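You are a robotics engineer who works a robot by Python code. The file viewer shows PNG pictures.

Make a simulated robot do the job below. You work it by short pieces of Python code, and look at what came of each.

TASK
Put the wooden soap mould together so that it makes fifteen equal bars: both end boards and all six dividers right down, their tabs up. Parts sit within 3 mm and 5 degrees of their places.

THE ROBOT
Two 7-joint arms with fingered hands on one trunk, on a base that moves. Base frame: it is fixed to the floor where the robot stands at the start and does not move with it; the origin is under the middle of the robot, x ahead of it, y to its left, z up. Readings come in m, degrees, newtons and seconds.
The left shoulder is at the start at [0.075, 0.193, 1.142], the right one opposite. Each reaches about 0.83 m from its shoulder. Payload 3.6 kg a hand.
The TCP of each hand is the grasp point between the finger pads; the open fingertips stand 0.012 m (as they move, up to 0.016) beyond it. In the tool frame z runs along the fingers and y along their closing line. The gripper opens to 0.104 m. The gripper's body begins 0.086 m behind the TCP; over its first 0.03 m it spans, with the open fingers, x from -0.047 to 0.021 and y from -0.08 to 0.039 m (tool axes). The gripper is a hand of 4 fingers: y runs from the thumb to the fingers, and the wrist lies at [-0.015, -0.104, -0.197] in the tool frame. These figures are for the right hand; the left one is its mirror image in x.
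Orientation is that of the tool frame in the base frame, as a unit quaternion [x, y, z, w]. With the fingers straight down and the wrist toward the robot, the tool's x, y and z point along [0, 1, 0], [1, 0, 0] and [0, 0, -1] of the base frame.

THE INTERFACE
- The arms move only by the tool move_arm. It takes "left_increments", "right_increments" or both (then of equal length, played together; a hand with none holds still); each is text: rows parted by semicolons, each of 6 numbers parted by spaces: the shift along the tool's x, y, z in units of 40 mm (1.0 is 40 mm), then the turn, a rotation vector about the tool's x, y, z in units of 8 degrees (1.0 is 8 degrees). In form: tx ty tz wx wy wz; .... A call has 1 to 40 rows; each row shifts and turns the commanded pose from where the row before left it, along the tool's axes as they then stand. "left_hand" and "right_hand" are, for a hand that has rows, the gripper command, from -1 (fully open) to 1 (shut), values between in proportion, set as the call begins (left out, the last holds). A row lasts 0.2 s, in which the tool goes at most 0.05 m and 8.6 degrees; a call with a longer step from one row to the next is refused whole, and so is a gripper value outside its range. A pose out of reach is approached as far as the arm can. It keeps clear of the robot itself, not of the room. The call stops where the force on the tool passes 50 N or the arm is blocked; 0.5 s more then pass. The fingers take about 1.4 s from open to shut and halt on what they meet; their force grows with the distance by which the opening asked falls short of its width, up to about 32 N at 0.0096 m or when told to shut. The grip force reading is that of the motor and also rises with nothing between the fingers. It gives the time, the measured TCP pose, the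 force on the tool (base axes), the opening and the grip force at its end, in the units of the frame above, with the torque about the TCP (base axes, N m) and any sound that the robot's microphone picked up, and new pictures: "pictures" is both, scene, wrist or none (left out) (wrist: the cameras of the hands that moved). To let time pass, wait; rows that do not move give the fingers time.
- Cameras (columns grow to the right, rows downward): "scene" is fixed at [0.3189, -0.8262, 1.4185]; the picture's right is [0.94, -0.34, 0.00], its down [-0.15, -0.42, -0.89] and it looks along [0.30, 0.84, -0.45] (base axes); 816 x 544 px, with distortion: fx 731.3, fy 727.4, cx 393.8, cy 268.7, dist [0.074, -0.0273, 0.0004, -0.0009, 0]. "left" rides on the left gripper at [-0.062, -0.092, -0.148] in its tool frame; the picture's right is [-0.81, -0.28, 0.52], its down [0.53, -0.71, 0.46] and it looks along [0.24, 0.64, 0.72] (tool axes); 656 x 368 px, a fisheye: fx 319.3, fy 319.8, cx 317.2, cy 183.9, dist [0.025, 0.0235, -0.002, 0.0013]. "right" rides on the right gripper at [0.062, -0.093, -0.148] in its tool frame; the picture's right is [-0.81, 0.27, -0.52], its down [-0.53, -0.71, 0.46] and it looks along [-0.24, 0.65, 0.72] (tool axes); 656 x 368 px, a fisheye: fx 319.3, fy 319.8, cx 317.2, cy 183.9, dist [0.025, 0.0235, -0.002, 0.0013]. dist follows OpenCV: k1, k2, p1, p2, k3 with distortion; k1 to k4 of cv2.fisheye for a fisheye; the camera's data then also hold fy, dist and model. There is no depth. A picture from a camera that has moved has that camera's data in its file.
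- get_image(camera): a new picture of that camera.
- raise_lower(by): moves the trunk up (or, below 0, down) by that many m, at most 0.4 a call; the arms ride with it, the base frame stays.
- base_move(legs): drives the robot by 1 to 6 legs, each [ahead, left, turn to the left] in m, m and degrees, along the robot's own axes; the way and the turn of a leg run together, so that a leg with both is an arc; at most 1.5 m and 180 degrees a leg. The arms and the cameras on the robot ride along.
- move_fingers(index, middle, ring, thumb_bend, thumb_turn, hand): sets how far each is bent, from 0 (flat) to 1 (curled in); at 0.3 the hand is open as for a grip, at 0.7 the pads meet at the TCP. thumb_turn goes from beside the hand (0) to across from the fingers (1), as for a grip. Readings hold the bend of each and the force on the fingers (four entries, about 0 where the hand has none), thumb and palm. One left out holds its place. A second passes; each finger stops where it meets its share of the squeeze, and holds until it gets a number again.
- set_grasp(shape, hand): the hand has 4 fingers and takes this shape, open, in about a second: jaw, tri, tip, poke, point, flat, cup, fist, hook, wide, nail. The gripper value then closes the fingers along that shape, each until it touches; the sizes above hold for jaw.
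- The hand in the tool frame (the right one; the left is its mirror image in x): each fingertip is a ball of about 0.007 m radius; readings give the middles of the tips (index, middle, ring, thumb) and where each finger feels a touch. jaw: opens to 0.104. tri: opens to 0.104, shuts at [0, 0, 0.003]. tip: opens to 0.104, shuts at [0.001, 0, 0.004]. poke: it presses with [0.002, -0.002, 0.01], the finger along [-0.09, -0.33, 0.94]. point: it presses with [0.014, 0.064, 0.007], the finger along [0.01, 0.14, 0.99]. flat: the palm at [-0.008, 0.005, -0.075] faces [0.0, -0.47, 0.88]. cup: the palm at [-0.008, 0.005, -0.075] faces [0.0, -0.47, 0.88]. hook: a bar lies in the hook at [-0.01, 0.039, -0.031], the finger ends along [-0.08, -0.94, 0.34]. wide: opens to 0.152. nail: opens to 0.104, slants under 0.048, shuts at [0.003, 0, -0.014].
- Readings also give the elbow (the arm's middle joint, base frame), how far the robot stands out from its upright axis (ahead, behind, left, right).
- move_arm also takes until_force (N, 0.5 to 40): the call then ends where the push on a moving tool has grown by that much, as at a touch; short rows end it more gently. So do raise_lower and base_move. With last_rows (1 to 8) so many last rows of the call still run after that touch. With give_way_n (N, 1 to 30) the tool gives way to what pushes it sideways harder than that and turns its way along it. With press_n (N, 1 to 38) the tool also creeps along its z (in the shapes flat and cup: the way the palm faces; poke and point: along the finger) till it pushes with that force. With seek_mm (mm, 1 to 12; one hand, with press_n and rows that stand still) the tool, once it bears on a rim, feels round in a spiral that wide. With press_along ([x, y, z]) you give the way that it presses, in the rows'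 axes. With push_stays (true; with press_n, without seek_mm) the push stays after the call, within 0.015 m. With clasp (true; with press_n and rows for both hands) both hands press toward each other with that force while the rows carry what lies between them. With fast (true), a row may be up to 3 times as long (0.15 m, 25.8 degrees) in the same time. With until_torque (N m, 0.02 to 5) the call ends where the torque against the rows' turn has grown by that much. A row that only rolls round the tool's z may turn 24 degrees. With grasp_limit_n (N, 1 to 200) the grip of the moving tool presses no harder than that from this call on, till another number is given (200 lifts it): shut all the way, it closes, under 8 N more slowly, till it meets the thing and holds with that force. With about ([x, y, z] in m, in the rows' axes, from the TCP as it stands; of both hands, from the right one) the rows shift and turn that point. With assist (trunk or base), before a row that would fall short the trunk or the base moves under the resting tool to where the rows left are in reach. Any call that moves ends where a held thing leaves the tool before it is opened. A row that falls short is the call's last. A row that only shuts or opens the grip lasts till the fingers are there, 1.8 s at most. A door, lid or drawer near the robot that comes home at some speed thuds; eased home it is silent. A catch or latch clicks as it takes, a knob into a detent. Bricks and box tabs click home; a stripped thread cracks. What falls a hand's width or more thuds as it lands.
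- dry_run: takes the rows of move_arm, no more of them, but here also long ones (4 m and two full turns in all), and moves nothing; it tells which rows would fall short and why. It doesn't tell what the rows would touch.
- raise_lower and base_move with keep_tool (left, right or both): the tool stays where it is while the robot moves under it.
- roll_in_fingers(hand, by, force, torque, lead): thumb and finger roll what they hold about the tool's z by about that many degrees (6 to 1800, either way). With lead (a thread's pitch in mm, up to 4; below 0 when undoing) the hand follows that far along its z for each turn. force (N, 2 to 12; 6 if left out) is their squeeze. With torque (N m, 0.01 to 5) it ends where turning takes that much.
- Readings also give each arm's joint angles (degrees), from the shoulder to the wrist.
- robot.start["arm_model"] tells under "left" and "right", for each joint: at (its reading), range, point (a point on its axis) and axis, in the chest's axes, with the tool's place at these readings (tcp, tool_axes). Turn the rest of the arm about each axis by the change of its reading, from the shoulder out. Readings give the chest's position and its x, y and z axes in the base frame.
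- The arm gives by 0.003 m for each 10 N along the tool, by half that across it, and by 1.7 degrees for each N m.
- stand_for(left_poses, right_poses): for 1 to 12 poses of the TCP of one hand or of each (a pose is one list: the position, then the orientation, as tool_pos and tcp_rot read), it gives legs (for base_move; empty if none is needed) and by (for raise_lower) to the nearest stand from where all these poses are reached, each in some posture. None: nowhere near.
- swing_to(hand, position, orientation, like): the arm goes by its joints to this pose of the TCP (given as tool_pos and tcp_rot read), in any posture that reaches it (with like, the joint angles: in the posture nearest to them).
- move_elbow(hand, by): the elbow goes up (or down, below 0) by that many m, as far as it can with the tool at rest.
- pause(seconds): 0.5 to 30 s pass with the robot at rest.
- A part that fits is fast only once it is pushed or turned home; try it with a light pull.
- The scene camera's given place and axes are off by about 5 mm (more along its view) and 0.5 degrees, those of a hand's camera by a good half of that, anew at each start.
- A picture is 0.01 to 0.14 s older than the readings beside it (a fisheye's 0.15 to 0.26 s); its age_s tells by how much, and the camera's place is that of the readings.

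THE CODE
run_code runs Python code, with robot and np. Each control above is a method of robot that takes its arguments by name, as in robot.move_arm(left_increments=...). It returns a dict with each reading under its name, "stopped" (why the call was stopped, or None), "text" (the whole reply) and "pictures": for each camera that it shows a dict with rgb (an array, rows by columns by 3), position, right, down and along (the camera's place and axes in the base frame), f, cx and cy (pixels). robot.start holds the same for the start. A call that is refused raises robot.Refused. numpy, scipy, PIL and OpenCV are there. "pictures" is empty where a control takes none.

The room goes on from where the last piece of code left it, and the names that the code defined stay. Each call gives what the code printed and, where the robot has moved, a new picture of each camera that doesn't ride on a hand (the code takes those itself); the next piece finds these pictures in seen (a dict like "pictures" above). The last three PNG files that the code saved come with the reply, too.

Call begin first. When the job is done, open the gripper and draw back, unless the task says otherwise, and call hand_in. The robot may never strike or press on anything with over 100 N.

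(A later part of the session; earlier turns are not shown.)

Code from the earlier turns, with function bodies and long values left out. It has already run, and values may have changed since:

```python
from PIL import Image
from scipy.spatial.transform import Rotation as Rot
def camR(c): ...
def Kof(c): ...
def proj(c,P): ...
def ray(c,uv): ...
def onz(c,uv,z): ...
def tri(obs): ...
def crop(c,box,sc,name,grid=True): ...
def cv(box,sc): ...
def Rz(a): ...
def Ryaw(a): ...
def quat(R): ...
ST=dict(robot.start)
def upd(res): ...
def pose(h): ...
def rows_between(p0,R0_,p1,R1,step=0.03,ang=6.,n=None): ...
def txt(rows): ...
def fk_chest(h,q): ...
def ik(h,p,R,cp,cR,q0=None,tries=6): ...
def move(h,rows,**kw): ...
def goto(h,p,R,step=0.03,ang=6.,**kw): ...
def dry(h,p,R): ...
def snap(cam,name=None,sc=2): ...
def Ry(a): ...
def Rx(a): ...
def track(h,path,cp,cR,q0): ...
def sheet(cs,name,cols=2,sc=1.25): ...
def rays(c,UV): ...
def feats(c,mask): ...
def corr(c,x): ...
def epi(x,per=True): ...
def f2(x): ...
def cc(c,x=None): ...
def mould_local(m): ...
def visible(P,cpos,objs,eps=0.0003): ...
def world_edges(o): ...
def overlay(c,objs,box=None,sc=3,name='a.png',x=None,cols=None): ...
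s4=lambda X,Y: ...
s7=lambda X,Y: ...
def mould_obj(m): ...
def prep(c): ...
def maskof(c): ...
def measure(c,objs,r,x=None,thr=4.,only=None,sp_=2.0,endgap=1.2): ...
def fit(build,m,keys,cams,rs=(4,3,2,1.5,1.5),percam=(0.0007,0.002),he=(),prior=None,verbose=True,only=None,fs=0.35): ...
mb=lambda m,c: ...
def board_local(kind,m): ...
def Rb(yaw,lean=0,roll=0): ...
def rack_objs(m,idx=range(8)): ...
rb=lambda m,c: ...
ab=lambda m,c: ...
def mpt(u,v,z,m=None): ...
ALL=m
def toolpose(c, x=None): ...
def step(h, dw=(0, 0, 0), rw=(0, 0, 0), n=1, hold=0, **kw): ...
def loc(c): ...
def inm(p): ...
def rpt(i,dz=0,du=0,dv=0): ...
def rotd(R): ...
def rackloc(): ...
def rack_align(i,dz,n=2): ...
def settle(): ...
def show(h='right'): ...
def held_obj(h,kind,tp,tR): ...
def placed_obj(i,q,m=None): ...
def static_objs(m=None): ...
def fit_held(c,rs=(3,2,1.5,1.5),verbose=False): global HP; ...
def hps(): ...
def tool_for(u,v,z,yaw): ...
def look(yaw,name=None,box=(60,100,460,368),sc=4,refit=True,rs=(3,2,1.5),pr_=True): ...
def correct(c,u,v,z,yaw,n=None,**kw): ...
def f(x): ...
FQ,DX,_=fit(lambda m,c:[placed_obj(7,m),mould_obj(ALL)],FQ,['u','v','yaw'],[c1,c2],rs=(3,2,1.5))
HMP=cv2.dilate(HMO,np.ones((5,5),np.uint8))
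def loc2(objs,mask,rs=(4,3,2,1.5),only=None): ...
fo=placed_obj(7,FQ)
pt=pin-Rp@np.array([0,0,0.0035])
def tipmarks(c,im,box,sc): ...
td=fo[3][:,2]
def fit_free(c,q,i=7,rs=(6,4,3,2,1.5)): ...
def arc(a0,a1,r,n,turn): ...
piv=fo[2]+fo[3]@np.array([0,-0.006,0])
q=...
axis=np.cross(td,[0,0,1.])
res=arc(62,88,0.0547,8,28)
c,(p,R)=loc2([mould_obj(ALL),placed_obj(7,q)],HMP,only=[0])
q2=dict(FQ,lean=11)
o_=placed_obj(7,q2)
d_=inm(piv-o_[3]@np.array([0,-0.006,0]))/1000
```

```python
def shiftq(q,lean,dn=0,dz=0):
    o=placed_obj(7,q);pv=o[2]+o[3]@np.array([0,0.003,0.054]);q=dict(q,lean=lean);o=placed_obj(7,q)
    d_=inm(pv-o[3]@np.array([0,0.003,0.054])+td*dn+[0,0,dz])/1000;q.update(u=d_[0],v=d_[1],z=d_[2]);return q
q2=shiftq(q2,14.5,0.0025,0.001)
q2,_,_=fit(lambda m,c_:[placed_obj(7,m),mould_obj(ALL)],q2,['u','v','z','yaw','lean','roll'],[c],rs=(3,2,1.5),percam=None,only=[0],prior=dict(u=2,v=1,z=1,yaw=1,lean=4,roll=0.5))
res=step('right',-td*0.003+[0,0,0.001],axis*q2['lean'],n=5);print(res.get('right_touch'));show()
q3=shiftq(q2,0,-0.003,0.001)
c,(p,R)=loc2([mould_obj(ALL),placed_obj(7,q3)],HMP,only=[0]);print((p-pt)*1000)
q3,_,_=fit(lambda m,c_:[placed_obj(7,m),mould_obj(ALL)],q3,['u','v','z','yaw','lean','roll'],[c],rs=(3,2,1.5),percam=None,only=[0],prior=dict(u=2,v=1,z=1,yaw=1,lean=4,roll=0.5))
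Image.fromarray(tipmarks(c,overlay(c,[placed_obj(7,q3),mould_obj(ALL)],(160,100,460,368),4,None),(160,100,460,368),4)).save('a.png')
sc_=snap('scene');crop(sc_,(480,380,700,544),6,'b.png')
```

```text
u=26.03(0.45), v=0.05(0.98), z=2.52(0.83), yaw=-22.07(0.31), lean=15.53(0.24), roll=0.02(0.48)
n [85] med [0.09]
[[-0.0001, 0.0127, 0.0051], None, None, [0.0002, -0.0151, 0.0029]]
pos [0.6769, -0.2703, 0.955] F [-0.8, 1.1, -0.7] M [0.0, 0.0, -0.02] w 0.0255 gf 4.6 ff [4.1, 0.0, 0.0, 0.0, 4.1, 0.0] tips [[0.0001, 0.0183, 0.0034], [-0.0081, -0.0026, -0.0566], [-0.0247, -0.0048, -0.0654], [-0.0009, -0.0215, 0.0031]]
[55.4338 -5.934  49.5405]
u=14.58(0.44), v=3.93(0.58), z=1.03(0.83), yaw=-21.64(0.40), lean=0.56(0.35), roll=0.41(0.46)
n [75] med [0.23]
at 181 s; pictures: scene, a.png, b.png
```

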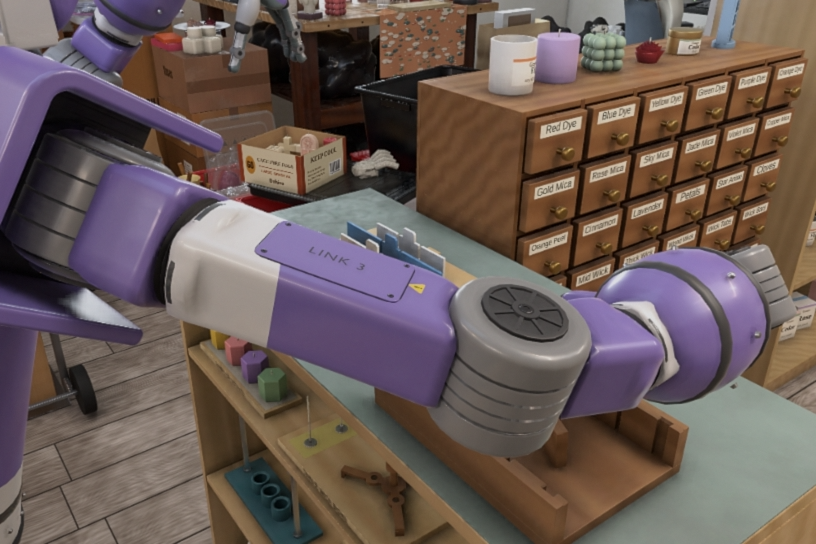

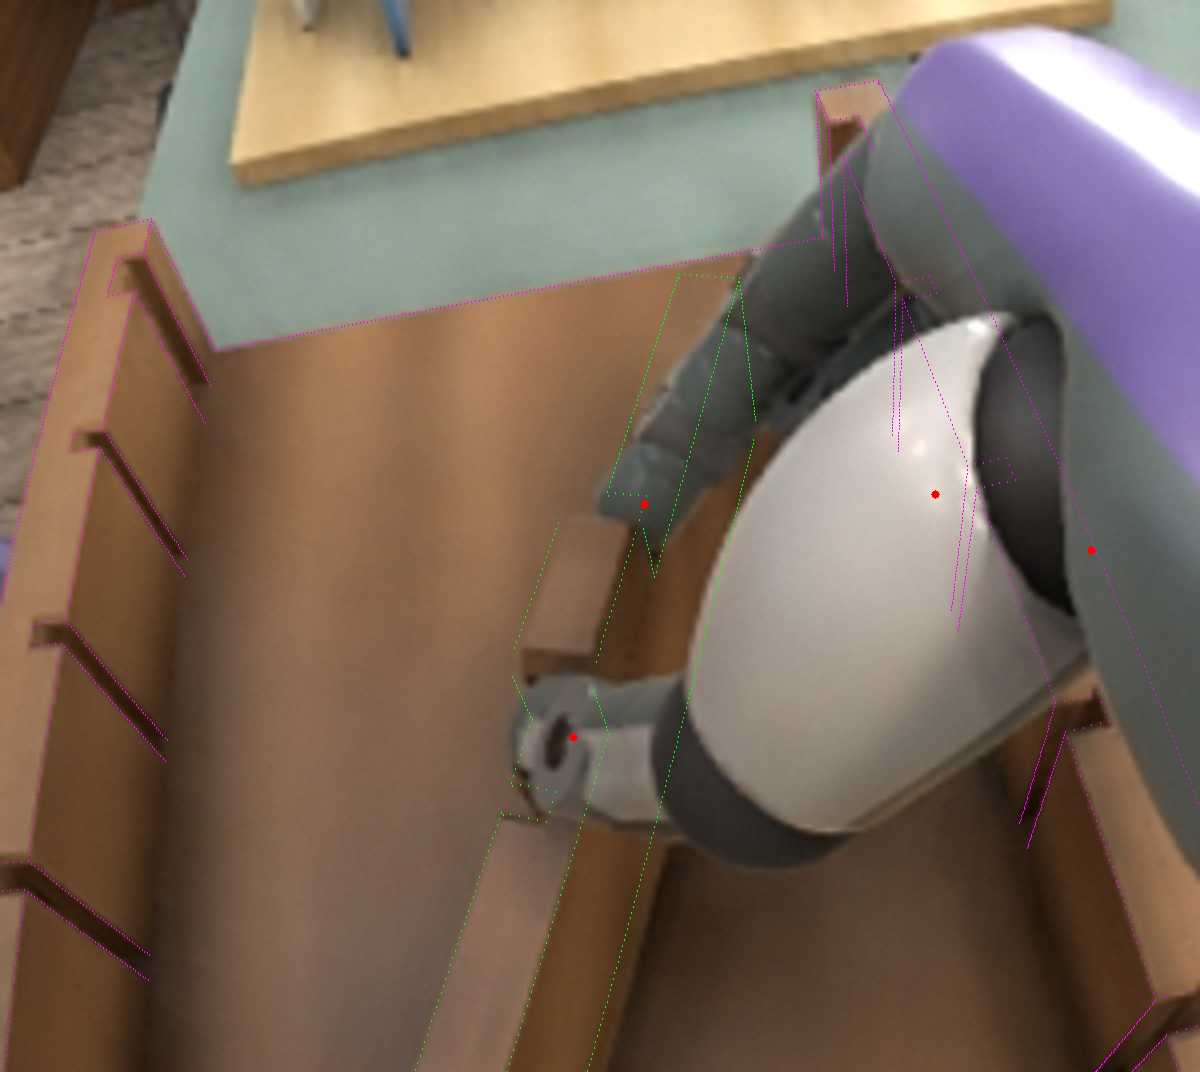

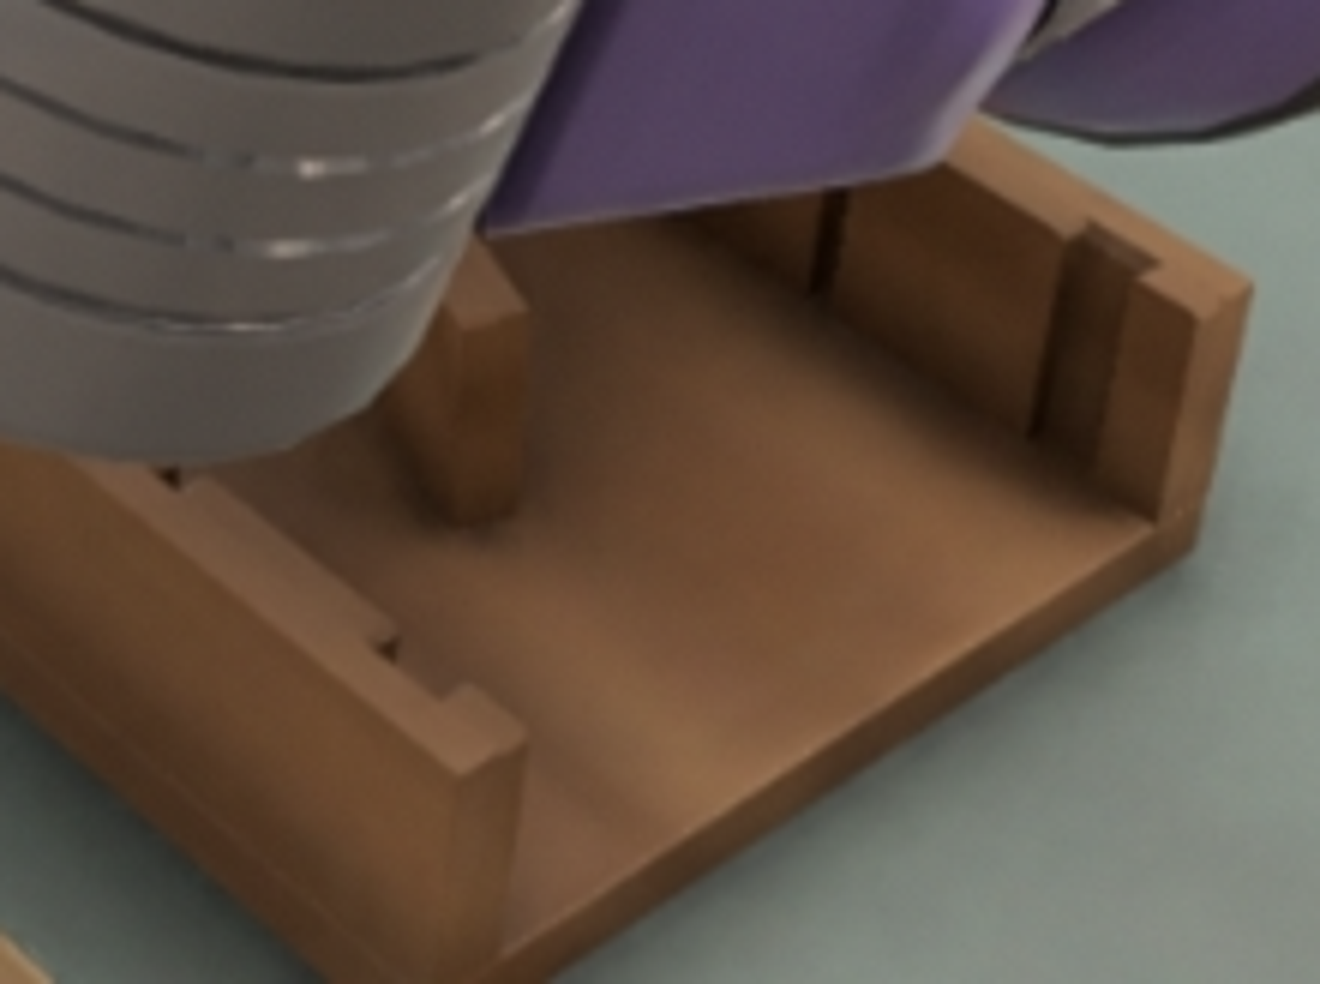

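```python
res=step('right',(0,0,-0.004),n=8,until_force=1.8);print(res.get('right_touch'));show()
res=move('right',[np.zeros(6)]*3,right_hand=0.25);show()
res=step('right',(0,0,0.05),n=8,until_force=3)
goto('right',mpt(0.03,-0.03,0.11),Ryaw(ALL['yaw']-22));
c,(p,R)=loc2([mould_obj(ALL),placed_obj(7,q3)],HMP,only=[0])
q4=dict(q3,lean=0,roll=0,z=0)
q4,_,_=fit(lambda m,c_:[placed_obj(7,m),mould_obj(ALL)],q4,['u','v','yaw'],[c],rs=(6,4,3,2,1.5),percam=None,only=[0])
overlay(c,[placed_obj(7,q4),mould_obj(ALL)],(60,80,420,368),4,'a.png');
```

```text
STOPPED: stopped in row 7 (right hand): the force on the tool changed by as much as was asked; the commanded pose now lies on the row's line, as far along as the tool got
[[0.0004, 0.0138, 0.0041], None, None, [-0.0016, -0.0159, 0.0041]]
pos [0.6771, -0.2707, 0.9525] F [0.0, 0.3, 0.0] M [0.0, -0.02, 0.0] w 0.0255 gf 5.6 ff [4.2, 0.1, 0.0, 0.1, 5.0, 0.0] tips [[0.0001, 0.0183, 0.0034], [-0.0081, -0.0026, -0.0566], [-0.0247, -0.0048, -0.0654], [-0.0009, -0.0215, 0.0031]]
pos [0.677, -0.2707, 0.9524] F [0.7, -0.2, -0.3] M [0.0, 0.0, -0.01] w 0.04 gf 0.0 ff [0.0, 0.0, 0.1, 0.0, 0.0, 0.1] tips [[0.0009, 0.0265, 0.0039], [-0.0079, -0.0042, -0.0485], [-0.0254, -0.0071, -0.056], [-0.0003, -0.0279, 0.0027]]
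u=17.60(0.05), v=2.02(0.08), yaw=-21.93(0.04)
n [358] med [0.12]
at 192 s; pictures: scene, a.png
```

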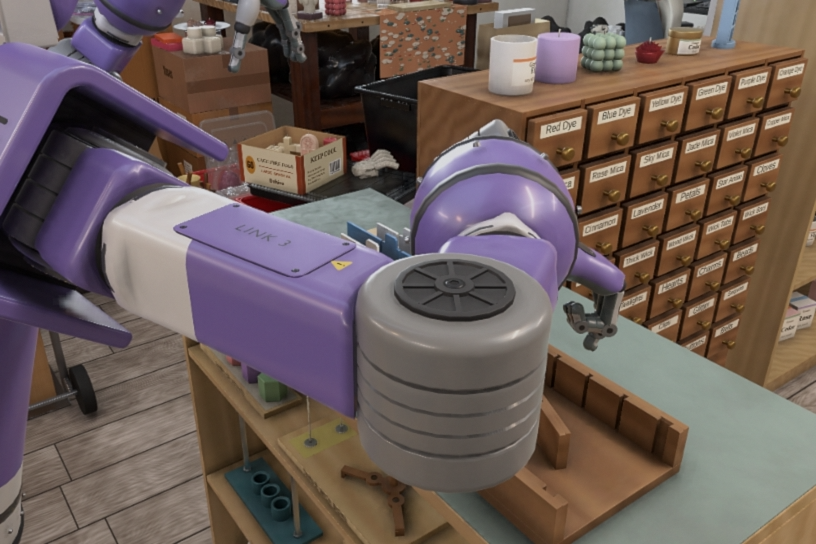

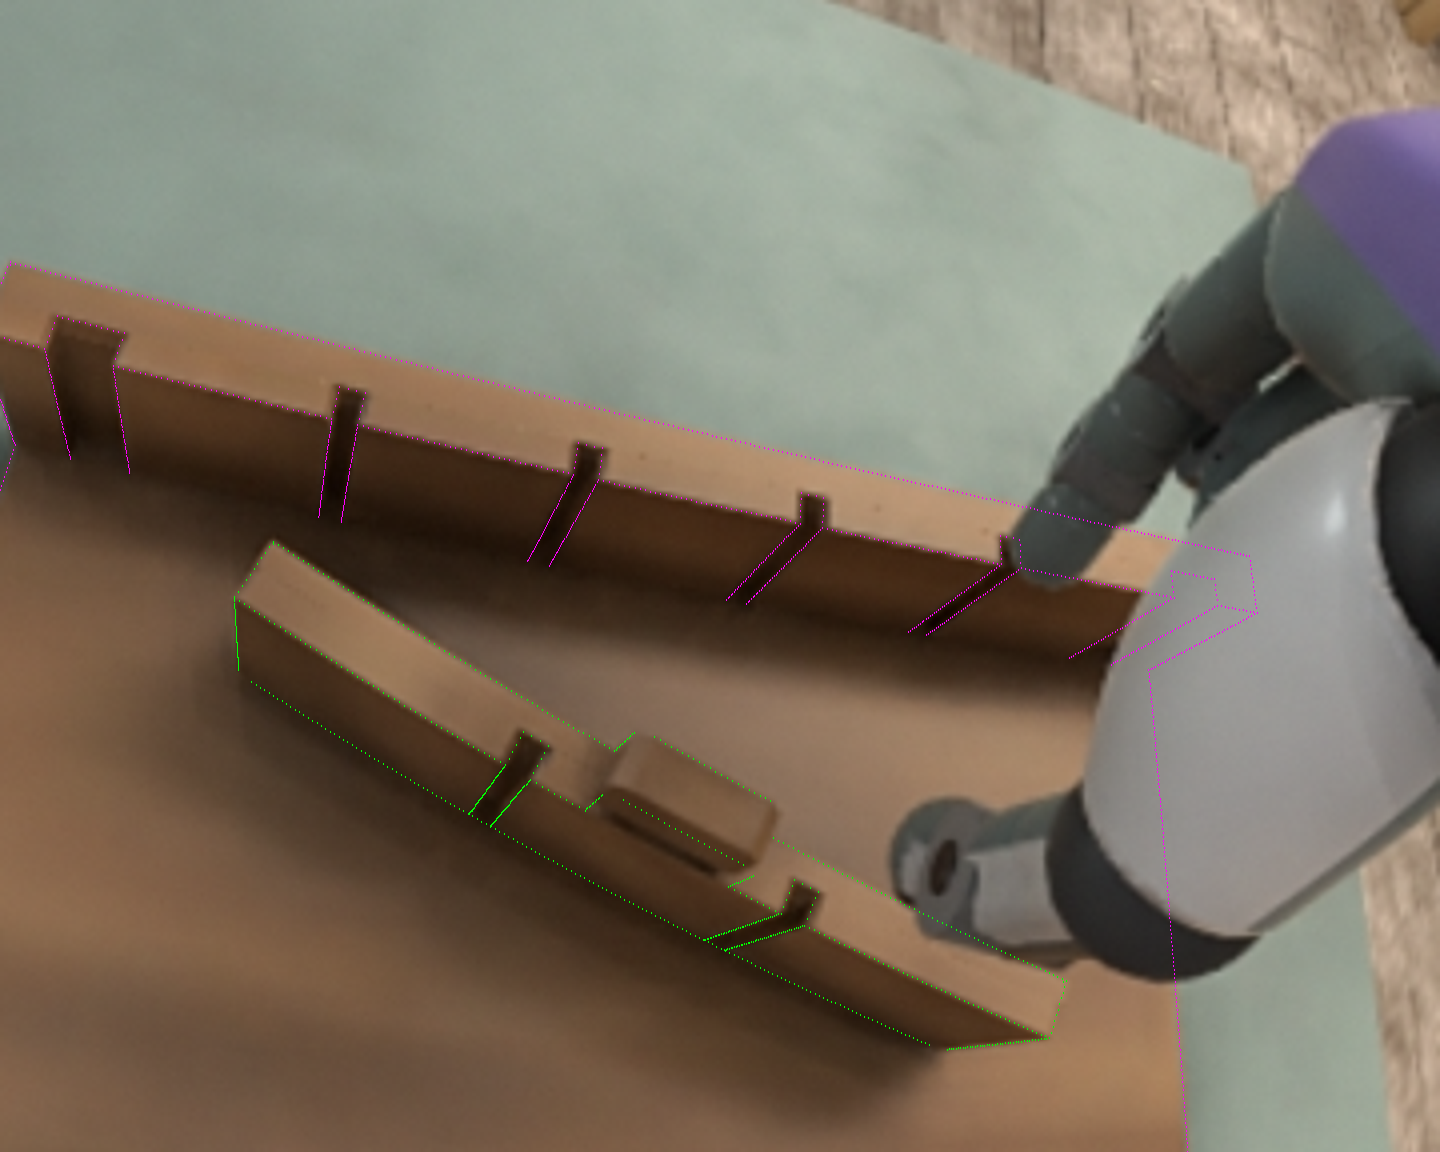

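```python
so=placed_obj(7,q4)
def align_on(objs,tp_,tR_,mask,n=2,only=None):
    for k in range(n):
        c,(p,R)=loc2(objs,mask,only=only);e=tp_-p;er=rotd(tR_@R.T)
        print('err',np.round(e*1000,1),np.round(er,2))
        if np.linalg.norm(e)<0.0006 and np.abs(er).max()<0.3: break
        step('right',e,er,n=max(1,int(np.linalg.norm(e)/0.005)))
    return c
Rg=Ryaw(ALL['yaw']+q4['yaw']);pg=so[2]+[0,0,0.055]
goto('right',pg+[0,0,0.035],Rg,right_hand=0.5)
align_on([mould_obj(ALL),so],pg+[0,0,0.022],Rg,HMP,3)
step('right',(0,0,-0.022),n=8,until_force=2.5);show()
res=move('right',[np.zeros(6)]*2,right_hand=1.0,grasp_limit_n=10);print(res.get('right_touch'));show()
HELD=7;HP=dict(hx=0,hy=-0.001,hz=0.055,hyaw=0,hlean=0,hroll=0)
c,pm,er=look(q4['yaw'])
step('right',(0,0,0.003),n=2)
for i in range(5):
    c,pm,er=look(q4['yaw'],'a.png' if i==4 else None);print(ST['clock'],ST['right_finger forces'],ST.get('right_touch'));upd(robot.pause(seconds=1.5))
```

```text
err [  0.9   0.6 -13.2] [-0.32 -0.1  -0.03]
err [-0.6 -0.6 -0.1] [ 0.36  0.21 -0.04]
err [-0.2  0.3  0.9] [-0.29 -0.09 -0.02]
pos [0.6752, -0.2702, 0.9493] F [-0.4, 0.1, 0.8] M [0.03, -0.03, 0.0] w 0.0261 gf 0.1 ff [0.1, 0.0, 0.0, 0.1, 0.0, 0.0] tips [[-0.0002, 0.0205, 0.0031], [-0.0093, -0.0039, -0.0467], [-0.0251, -0.0066, -0.0552], [0.0005, -0.0212, 0.0028]]
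[[0.002, 0.0014, 0.0042], None, None, [-0.0006, -0.0069, 0.0018]]
pos [0.6752, -0.2703, 0.9492] F [0.4, 0.0, -0.4] M [0.0, 0.0, 0.02] w 0.0064 gf 9.7 ff [9.1, 0.1, 0.0, 0.0, 9.1, 0.1] tips [[0.0024, 0.0068, 0.0039], [-0.008, -0.0028, -0.0532], [-0.0248, -0.0074, -0.0617], [-0.0002, -0.0129, 0.0022]]
board u,v,z [15.63  2.68 -0.39] lean,roll,yaw [-0.84  0.15  0.14] | hx=0.17 hy=-1.79 hz=55.16 hyaw=0.12 hlean=-0.62 hroll=0.35 | F [-0.1, 0.4, 0.4] dx [ 1.  -0.2  1.3]
board u,v,z [15.2   2.87  2.76] lean,roll,yaw [-2.28  1.53  2.42] | hx=0.16 hy=-2.40 hz=55.09 hyaw=2.44 hlean=-1.96 hroll=1.79 | F [0.1, 0.5, -0.5] dx [0.9 0.6 0. ]
201.8 [8.9, 0.0, 0.0, 0.0, 9.0, 0.1] [[0.0015, 0.0014, 0.0043], None, None, [0.0009, -0.0082, 0.0024]]
board u,v,z [14.93  5.55  4.31] lean,roll,yaw [-0.07  1.58  2.65] | hx=2.53 hy=-3.60 hz=53.44 hyaw=2.62 hlean=0.26 hroll=1.78 | F [0.7, 0.6, -0.3] dx [0.9 0.5 0.1]
203.9 [8.2, 0.1, 0.1, 0.0, 8.4, 0.1] [[0.0031, 0.0027, 0.0033], None, None, [0.0019, -0.0067, 0.0017]]
board u,v,z [14.98  6.1   4.58] lean,roll,yaw [-0.21  1.79  2.08] | hx=3.06 hy=-3.75 hz=53.17 hyaw=2.06 hlean=0.10 hroll=2.00 | F [0.0, -0.2, -0.7] dx [0.9 0.6 0.1]
206.0 [8.3, 0.0, 0.0, 0.0, 8.4, 0.1] [[0.0038, 0.0022, 0.0034], None, None, [0.0022, -0.0071, 0.0025]]
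board u,v,z [14.97  6.11  4.63] lean,roll,yaw [-0.19  1.79  2.08] | hx=3.08 hy=-3.75 hz=53.13 hyaw=2.05 hlean=0.12 hroll=2.00 | F [-0.8, 0.7, -1.2] dx [0.9 0.6 0.1]
208.1 [8.3, 0.0, 0.0, 0.0, 8.4, 0.0] [[0.0032, 0.0024, 0.004], None, None, [0.0019, -0.007, 0.002]]
board u,v,z [14.95  6.12  4.7 ] lean,roll,yaw [-0.21  1.79  2.09] | hx=3.07 hy=-3.79 hz=53.07 hyaw=2.06 hlean=0.11 hroll=2.00 | F [-0.4, 0.1, -0.5] dx [0.9 0.6 0.1]
210.2 [8.3, 0.0, 0.1, 0.0, 8.5, 0.0] [[0.0028, 0.0034, 0.0039], None, None, [0.0023, -0.0074, 0.0018]]
at 212 s; pictures: scene, a.png
```

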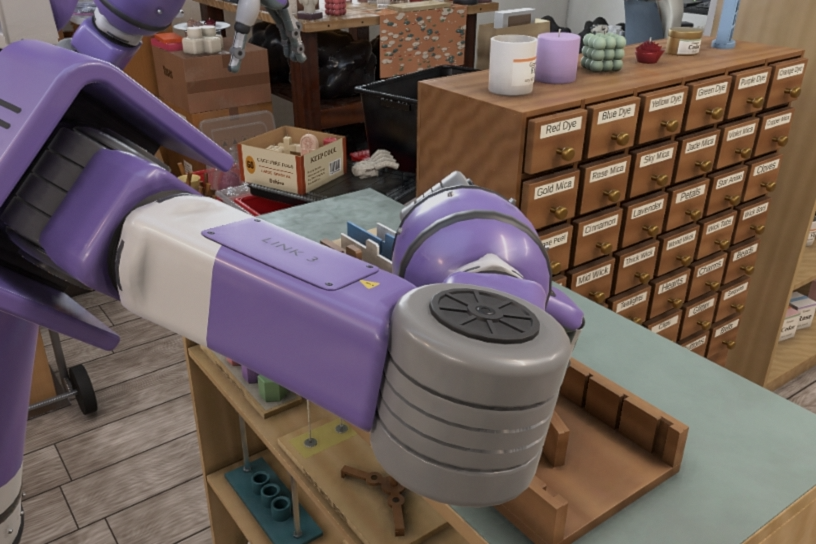

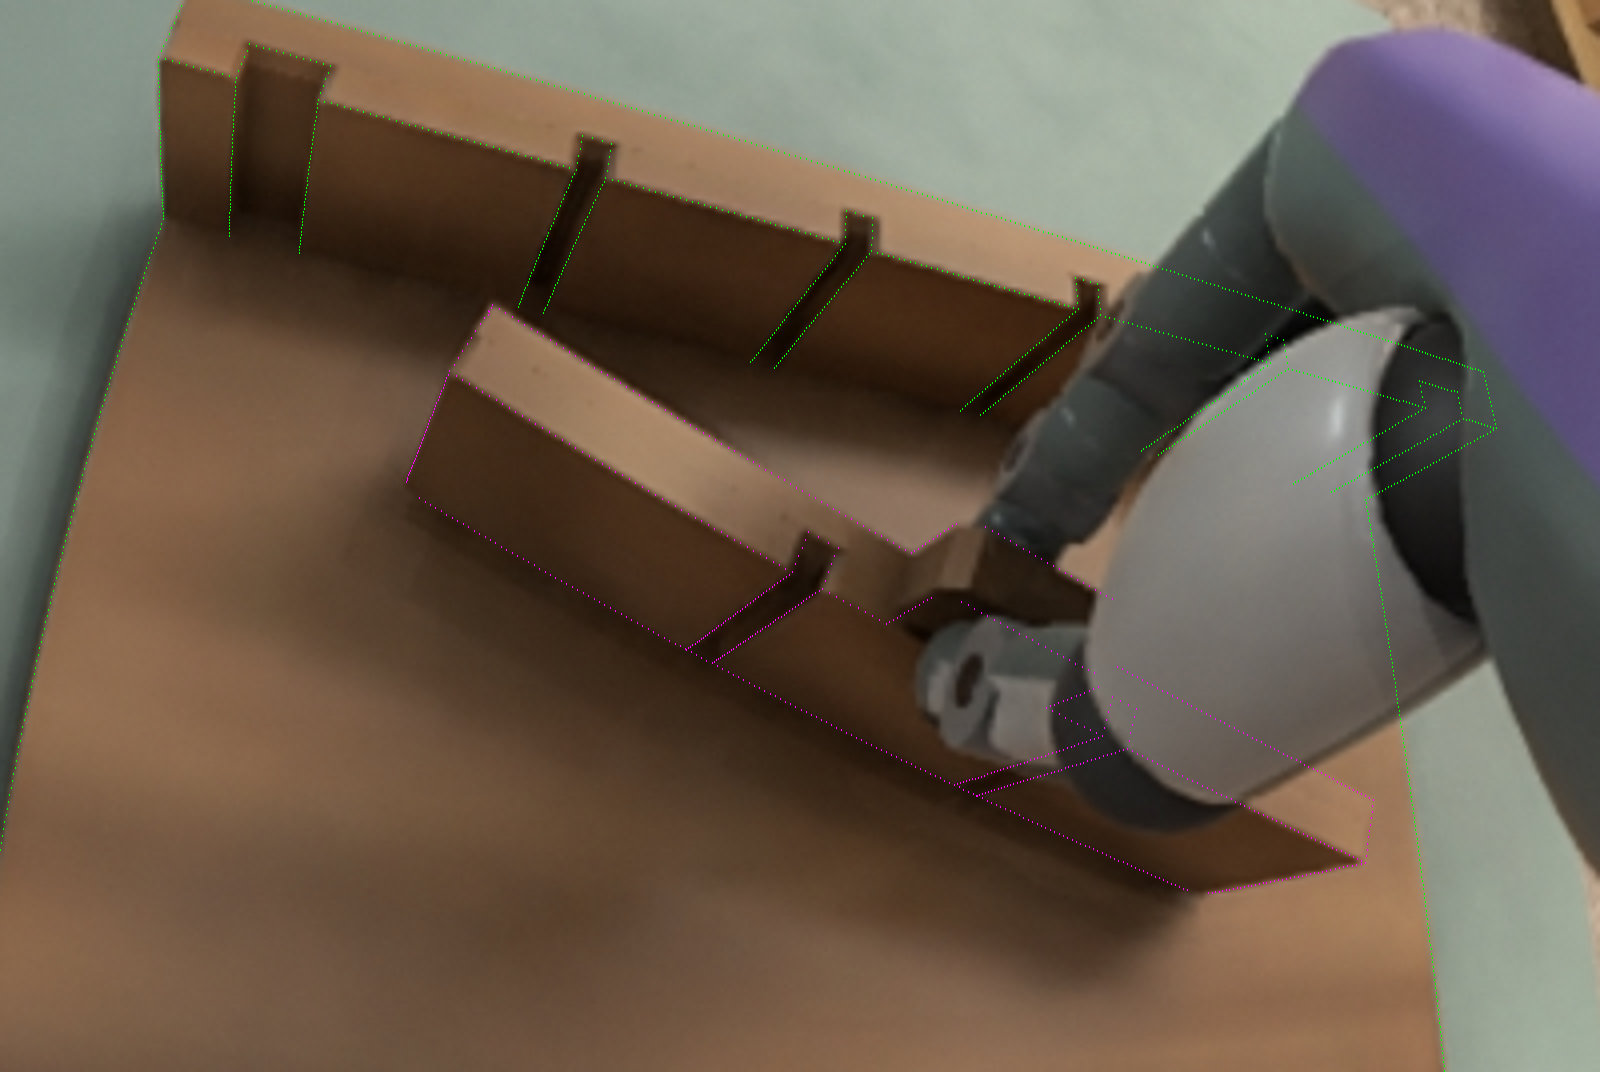

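```python
def bq(c,yaw):
    p,R=c['board'];pm=inm(p)/1000;e=Rot.from_matrix(Rz(ALL['yaw']+yaw-90).T@R).as_euler('ZXY',degrees=True)
    return dict(u=pm[0],v=pm[1],z=pm[2],yaw=yaw+e[0],lean=e[1],roll=e[2])
c,pm,er=look(q4['yaw'])
correct(c,pm[0]/1000,pm[1]/1000,0.002,q4['yaw'])
res=step('right',(0,0,-0.004),n=8,until_force=1.8)
c,pm,er=look(q4['yaw']);q5=bq(c,q4['yaw'])
res=move('right',[np.zeros(6)]*2,right_hand=0.55);show()
c,(p,R)=loc2([mould_obj(ALL),placed_obj(7,q5)],HMP,only=[0])
q5,_,_=fit(lambda m,c_:[placed_obj(7,m),mould_obj(ALL)],q5,['u','v','z','yaw','lean','roll'],[c],rs=(3,2,1.5),percam=None,only=[0])
so=placed_obj(7,q5);Rg=Ryaw(ALL['yaw']+q5['yaw']);pg=so[2]+[0,0,0.055]+Rg@np.array([0,0.0015,0])
align_on([mould_obj(ALL),so],pg,Rg,HMP,1)
res=move('right',[np.zeros(6)]*2,right_hand=1.0,grasp_limit_n=6);print(res.get('right_touch'));show()
HP=dict(hx=0,hy=-0.0015,hz=0.055,hyaw=0,hlean=0,hroll=0)
c,pm,er=look(q4['yaw'])
step('right',(0,0,0.003),n=2)
for i in range(4):
    c,pm,er=look(q4['yaw'],'a.png' if i==3 else None);print(ST['clock'],ST['right_finger forces'],ST.get('right_touch'));upd(robot.pause(seconds=1.5))
```

```text
board u,v,z [14.98  6.11  4.64] lean,roll,yaw [-0.2   1.78  2.09] | hx=3.06 hy=-3.76 hz=53.11 hyaw=2.05 hlean=0.11 hroll=1.99 | F [-0.8, -0.6, -0.6] dx [0.9 0.6 0.1]
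STOPPED: stopped in row 7 (right hand): the force on the tool changed by as much as was asked; the commanded pose now lies on the row's line, as far along as the tool got
board u,v,z [14.84  5.65  0.53] lean,roll,yaw [ 0.3  -0.17 -0.51] | hx=2.77 hy=-3.94 hz=52.86 hyaw=1.77 hlean=-0.09 hroll=1.71 | F [-0.3, -0.5, 0.0] dx [ 0.1  0.3 -0.7]
pos [0.6755, -0.269, 0.9478] F [0.8, -0.9, 1.0] M [0.01, 0.01, 0.02] w 0.0265 gf 0.1 ff [0.0, 0.0, 0.0, 0.0, 0.0, 0.1] tips [[0.0001, 0.0182, 0.0045], [-0.0092, -0.0049, -0.0486], [-0.0252, -0.0072, -0.0554], [0.0, -0.0201, 0.003]]
u=14.78(0.15), v=5.62(0.15), z=0.58(0.28), yaw=-22.42(0.10), lean=0.26(0.21), roll=-0.12(0.19)
n [254] med [0.11]
err [-1.9  1.3  2.2] [1.89 0.23 1.79]
[[0.0011, 0.0043, 0.0036], None, None, [0.0001, -0.0047, 0.0034]]
pos [0.6736, -0.2654, 0.9509] F [0.7, 0.1, 0.6] M [0.01, 0.01, 0.02] w 0.0074 gf 6.0 ff [4.8, 0.0, 0.1, 0.1, 4.9, 0.0] tips [[0.0005, 0.0101, 0.0042], [-0.0085, -0.0035, -0.051], [-0.0248, -0.0067, -0.0593], [0.0005, -0.0106, 0.0025]]
board u,v,z [14.42  5.86  0.68] lean,roll,yaw [-1.03 -0.09 -0.02] | hx=-0.04 hy=-2.12 hz=55.23 hyaw=0.74 hlean=-0.81 hroll=0.08 | F [0.3, 0.2, -0.1] dx [-0.3 -0.8  0.6]
board u,v,z [14.23  6.08  2.69] lean,roll,yaw [-1.2   0.13 -0.19] | hx=0.17 hy=-2.28 hz=55.33 hyaw=0.58 hlean=-0.99 hroll=0.30 | F [-0.5, 0.0, -0.3] dx [-0.1 -0.   0.1]
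222.5 [4.8, 0.0, 0.0, 0.0, 4.9, 0.0] [[0.0006, 0.0052, 0.0044], None, None, [0.0001, -0.0046, 0.0036]]
board u,v,z [14.12  5.75  2.45] lean,roll,yaw [-1.22  0.01  1.36] | hx=-0.22 hy=-2.24 hz=55.51 hyaw=2.13 hlean=-1.02 hroll=0.21 | F [0.5, -0.3, 0.0] dx [-0.2 -0.1  0. ]
224.6 [4.5, 0.1, 0.0, 0.0, 4.6, 0.0] [[0.001, 0.0057, 0.0037], None, None, [0.0005, -0.0048, 0.0036]]
board u,v,z [14.15  5.75  2.39] lean,roll,yaw [-1.25 -0.    1.37] | hx=-0.23 hy=-2.22 hz=55.55 hyaw=2.13 hlean=-1.02 hroll=0.19 | F [0.8, -0.4, -1.3] dx [-0.1 -0.1  0.1]
226.7 [4.6, 0.0, 0.0, 0.0, 4.6, 0.1] [[0.0014, 0.0054, 0.0029], None, None, [-0.0002, -0.0049, 0.0033]]
board u,v,z [14.12  5.77  2.4 ] lean,roll,yaw [-1.24  0.03  1.38] | hx=-0.21 hy=-2.24 hz=55.51 hyaw=2.15 hlean=-1.02 hroll=0.24 | F [0.2, -0.7, -1.4] dx [-0.1 -0.1  0.1]
228.8 [4.5, 0.1, 0.1, 0.0, 4.6, 0.0] [[0.0011, 0.0058, 0.0043], None, None, [-0.0001, -0.0048, 0.0035]]
at 230 s; pictures: scene, a.png
```

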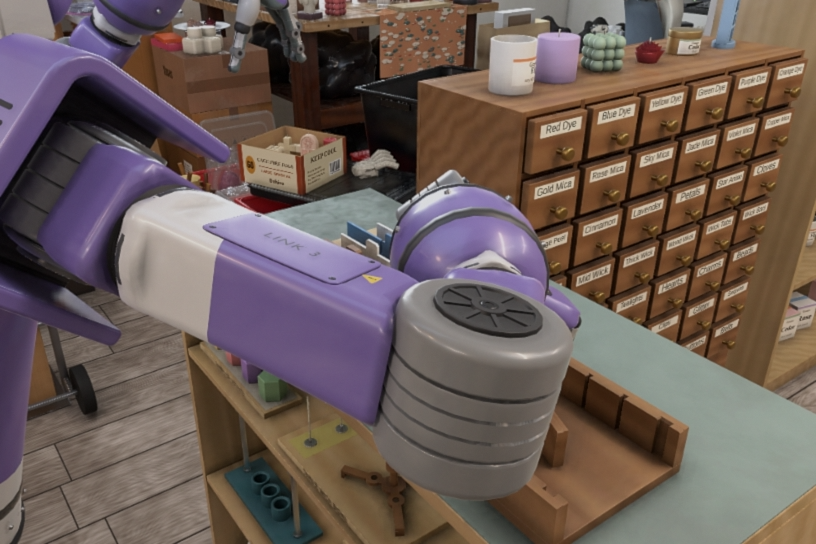

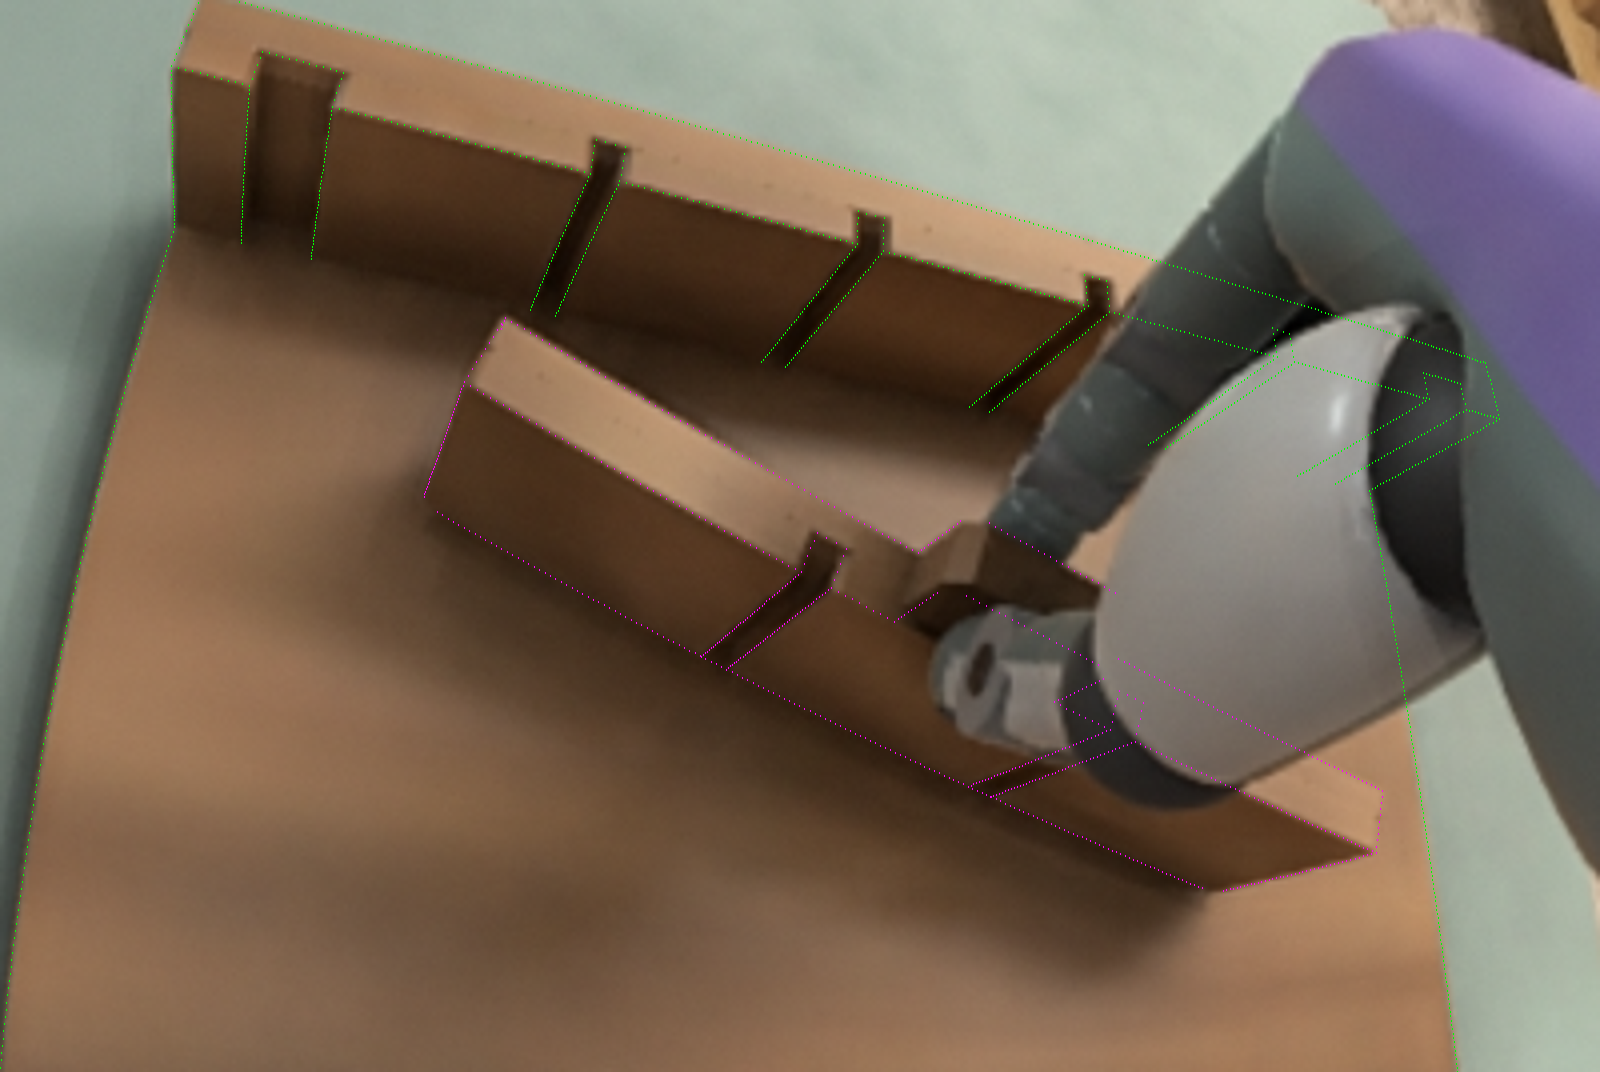

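```python
step('right',(0,0,0.056),n=8)
c,pm,er=look(q4['yaw'])
pt,Rt=tool_for(0,-0.119,0.057,-90);print(dry('right',pt,Rt))
goto('right',pt,Rt,step=0.012,ang=4);print(ST['right_joint angles'])
c,pm,er=look(-90,rs=(5,3,2,1.5))
correct(c,0,-0.119,0.050,-90,until_force=2)
c,pm,er=look(-90,'a.png');print(ST['right_joint angles'])
```

```text
board u,v,z [12.81  6.96 59.73] lean,roll,yaw [-2.44  0.37  0.72] | hx=0.40 hy=-4.00 hz=54.72 hyaw=1.49 hlean=-2.21 hroll=0.59 | F [0.0, 0.2, 0.4] dx [0.2 0.1 0.1]
every row is in reach
right fingertips at the last pose, as now bent (base frame): [[0.696, -0.401, 1.003], [0.684, -0.39, 1.065], [0.667, -0.392, 1.072], [0.689, -0.382, 1.004]]
[109.7, 79.7, -88.2, 115.5, 59.7, -116.0, 129.4]
board u,v,z [  -1.24 -118.1    57.2 ] lean,roll,yaw [-0.04 -0.17  0.57] | hx=0.55 hy=-4.00 hz=55.00 hyaw=1.87 hlean=-2.22 hroll=0.71 | F [0.0, 1.3, -0.9] dx [ 0.6 -1.1  0.9]
board u,v,z [   0.17 -119.21   50.  ] lean,roll,yaw [-0.04 -0.02  0.16] | hx=0.52 hy=-3.99 hz=55.11 hyaw=1.94 hlean=-2.26 hroll=0.73 | F [0.2, -0.2, 0.1] dx [1.  0.3 0.4]
[108.7, 79.4, -88.4, 114.8, 59.3, -115.2, 130.0]
at 239 s; pictures: scene, a.png
```

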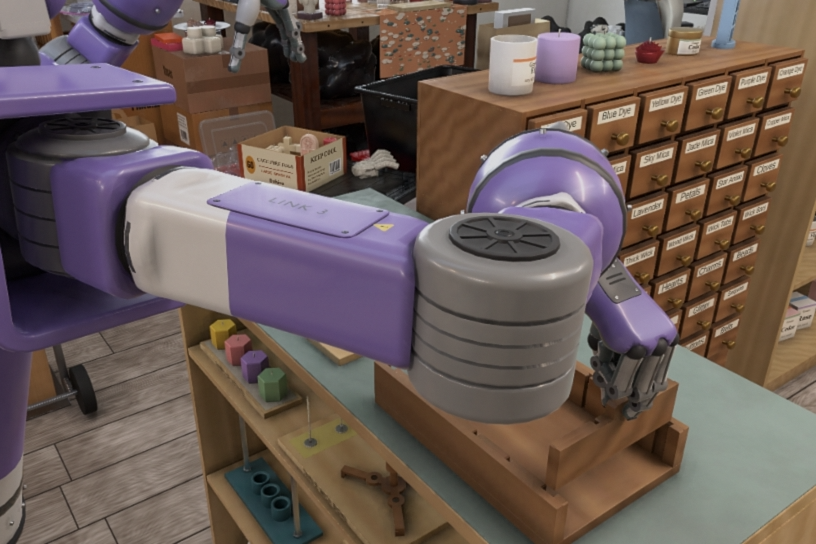

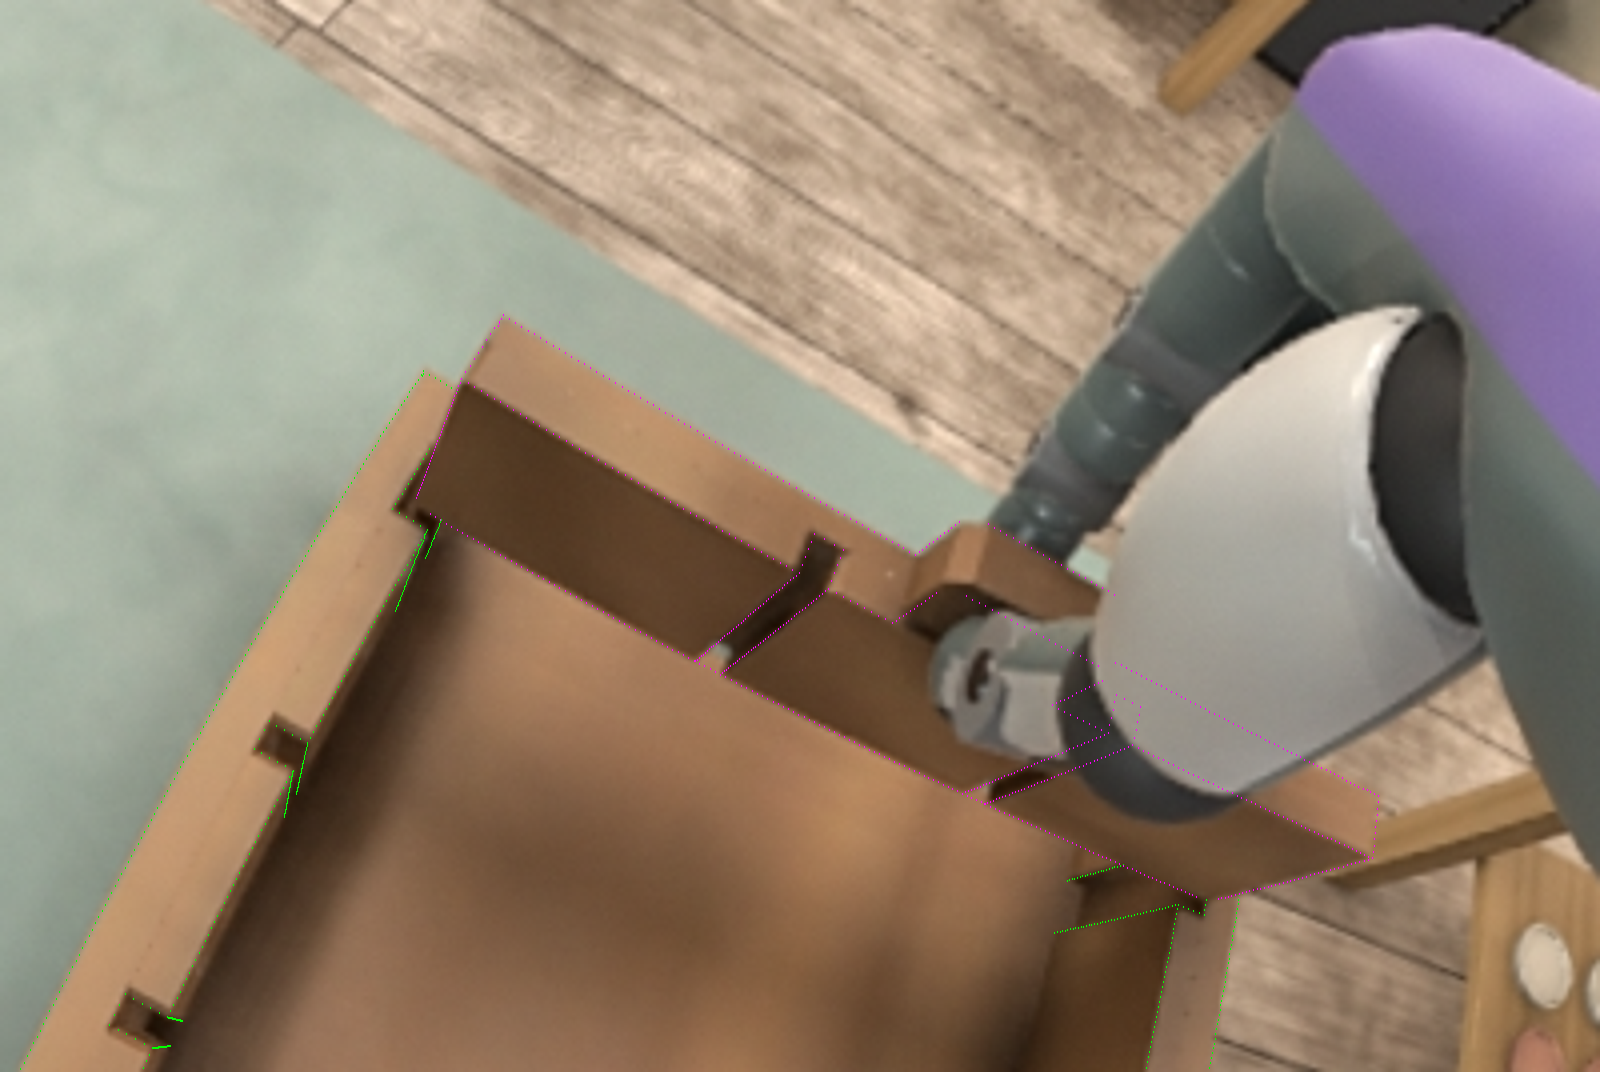

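```python
res=correct(c,0,-0.119,0.038,-90,n=8,until_force=2)
c,pm,er=look(-90,'a.png')
sc_=snap('scene');crop(sc_,(520,360,720,544),5,'b.png')
```

```text
board u,v,z [   0.23 -118.77   37.86] lean,roll,yaw [ 0.41  0.09 -0.23] | hx=0.79 hy=-3.61 hz=54.99 hyaw=1.57 hlean=-1.76 hroll=0.92 | F [1.0, -0.4, -0.3] dx [ 0.3 -0.8 -0. ]
at 241 s; pictures: scene, a.png, b.png
```

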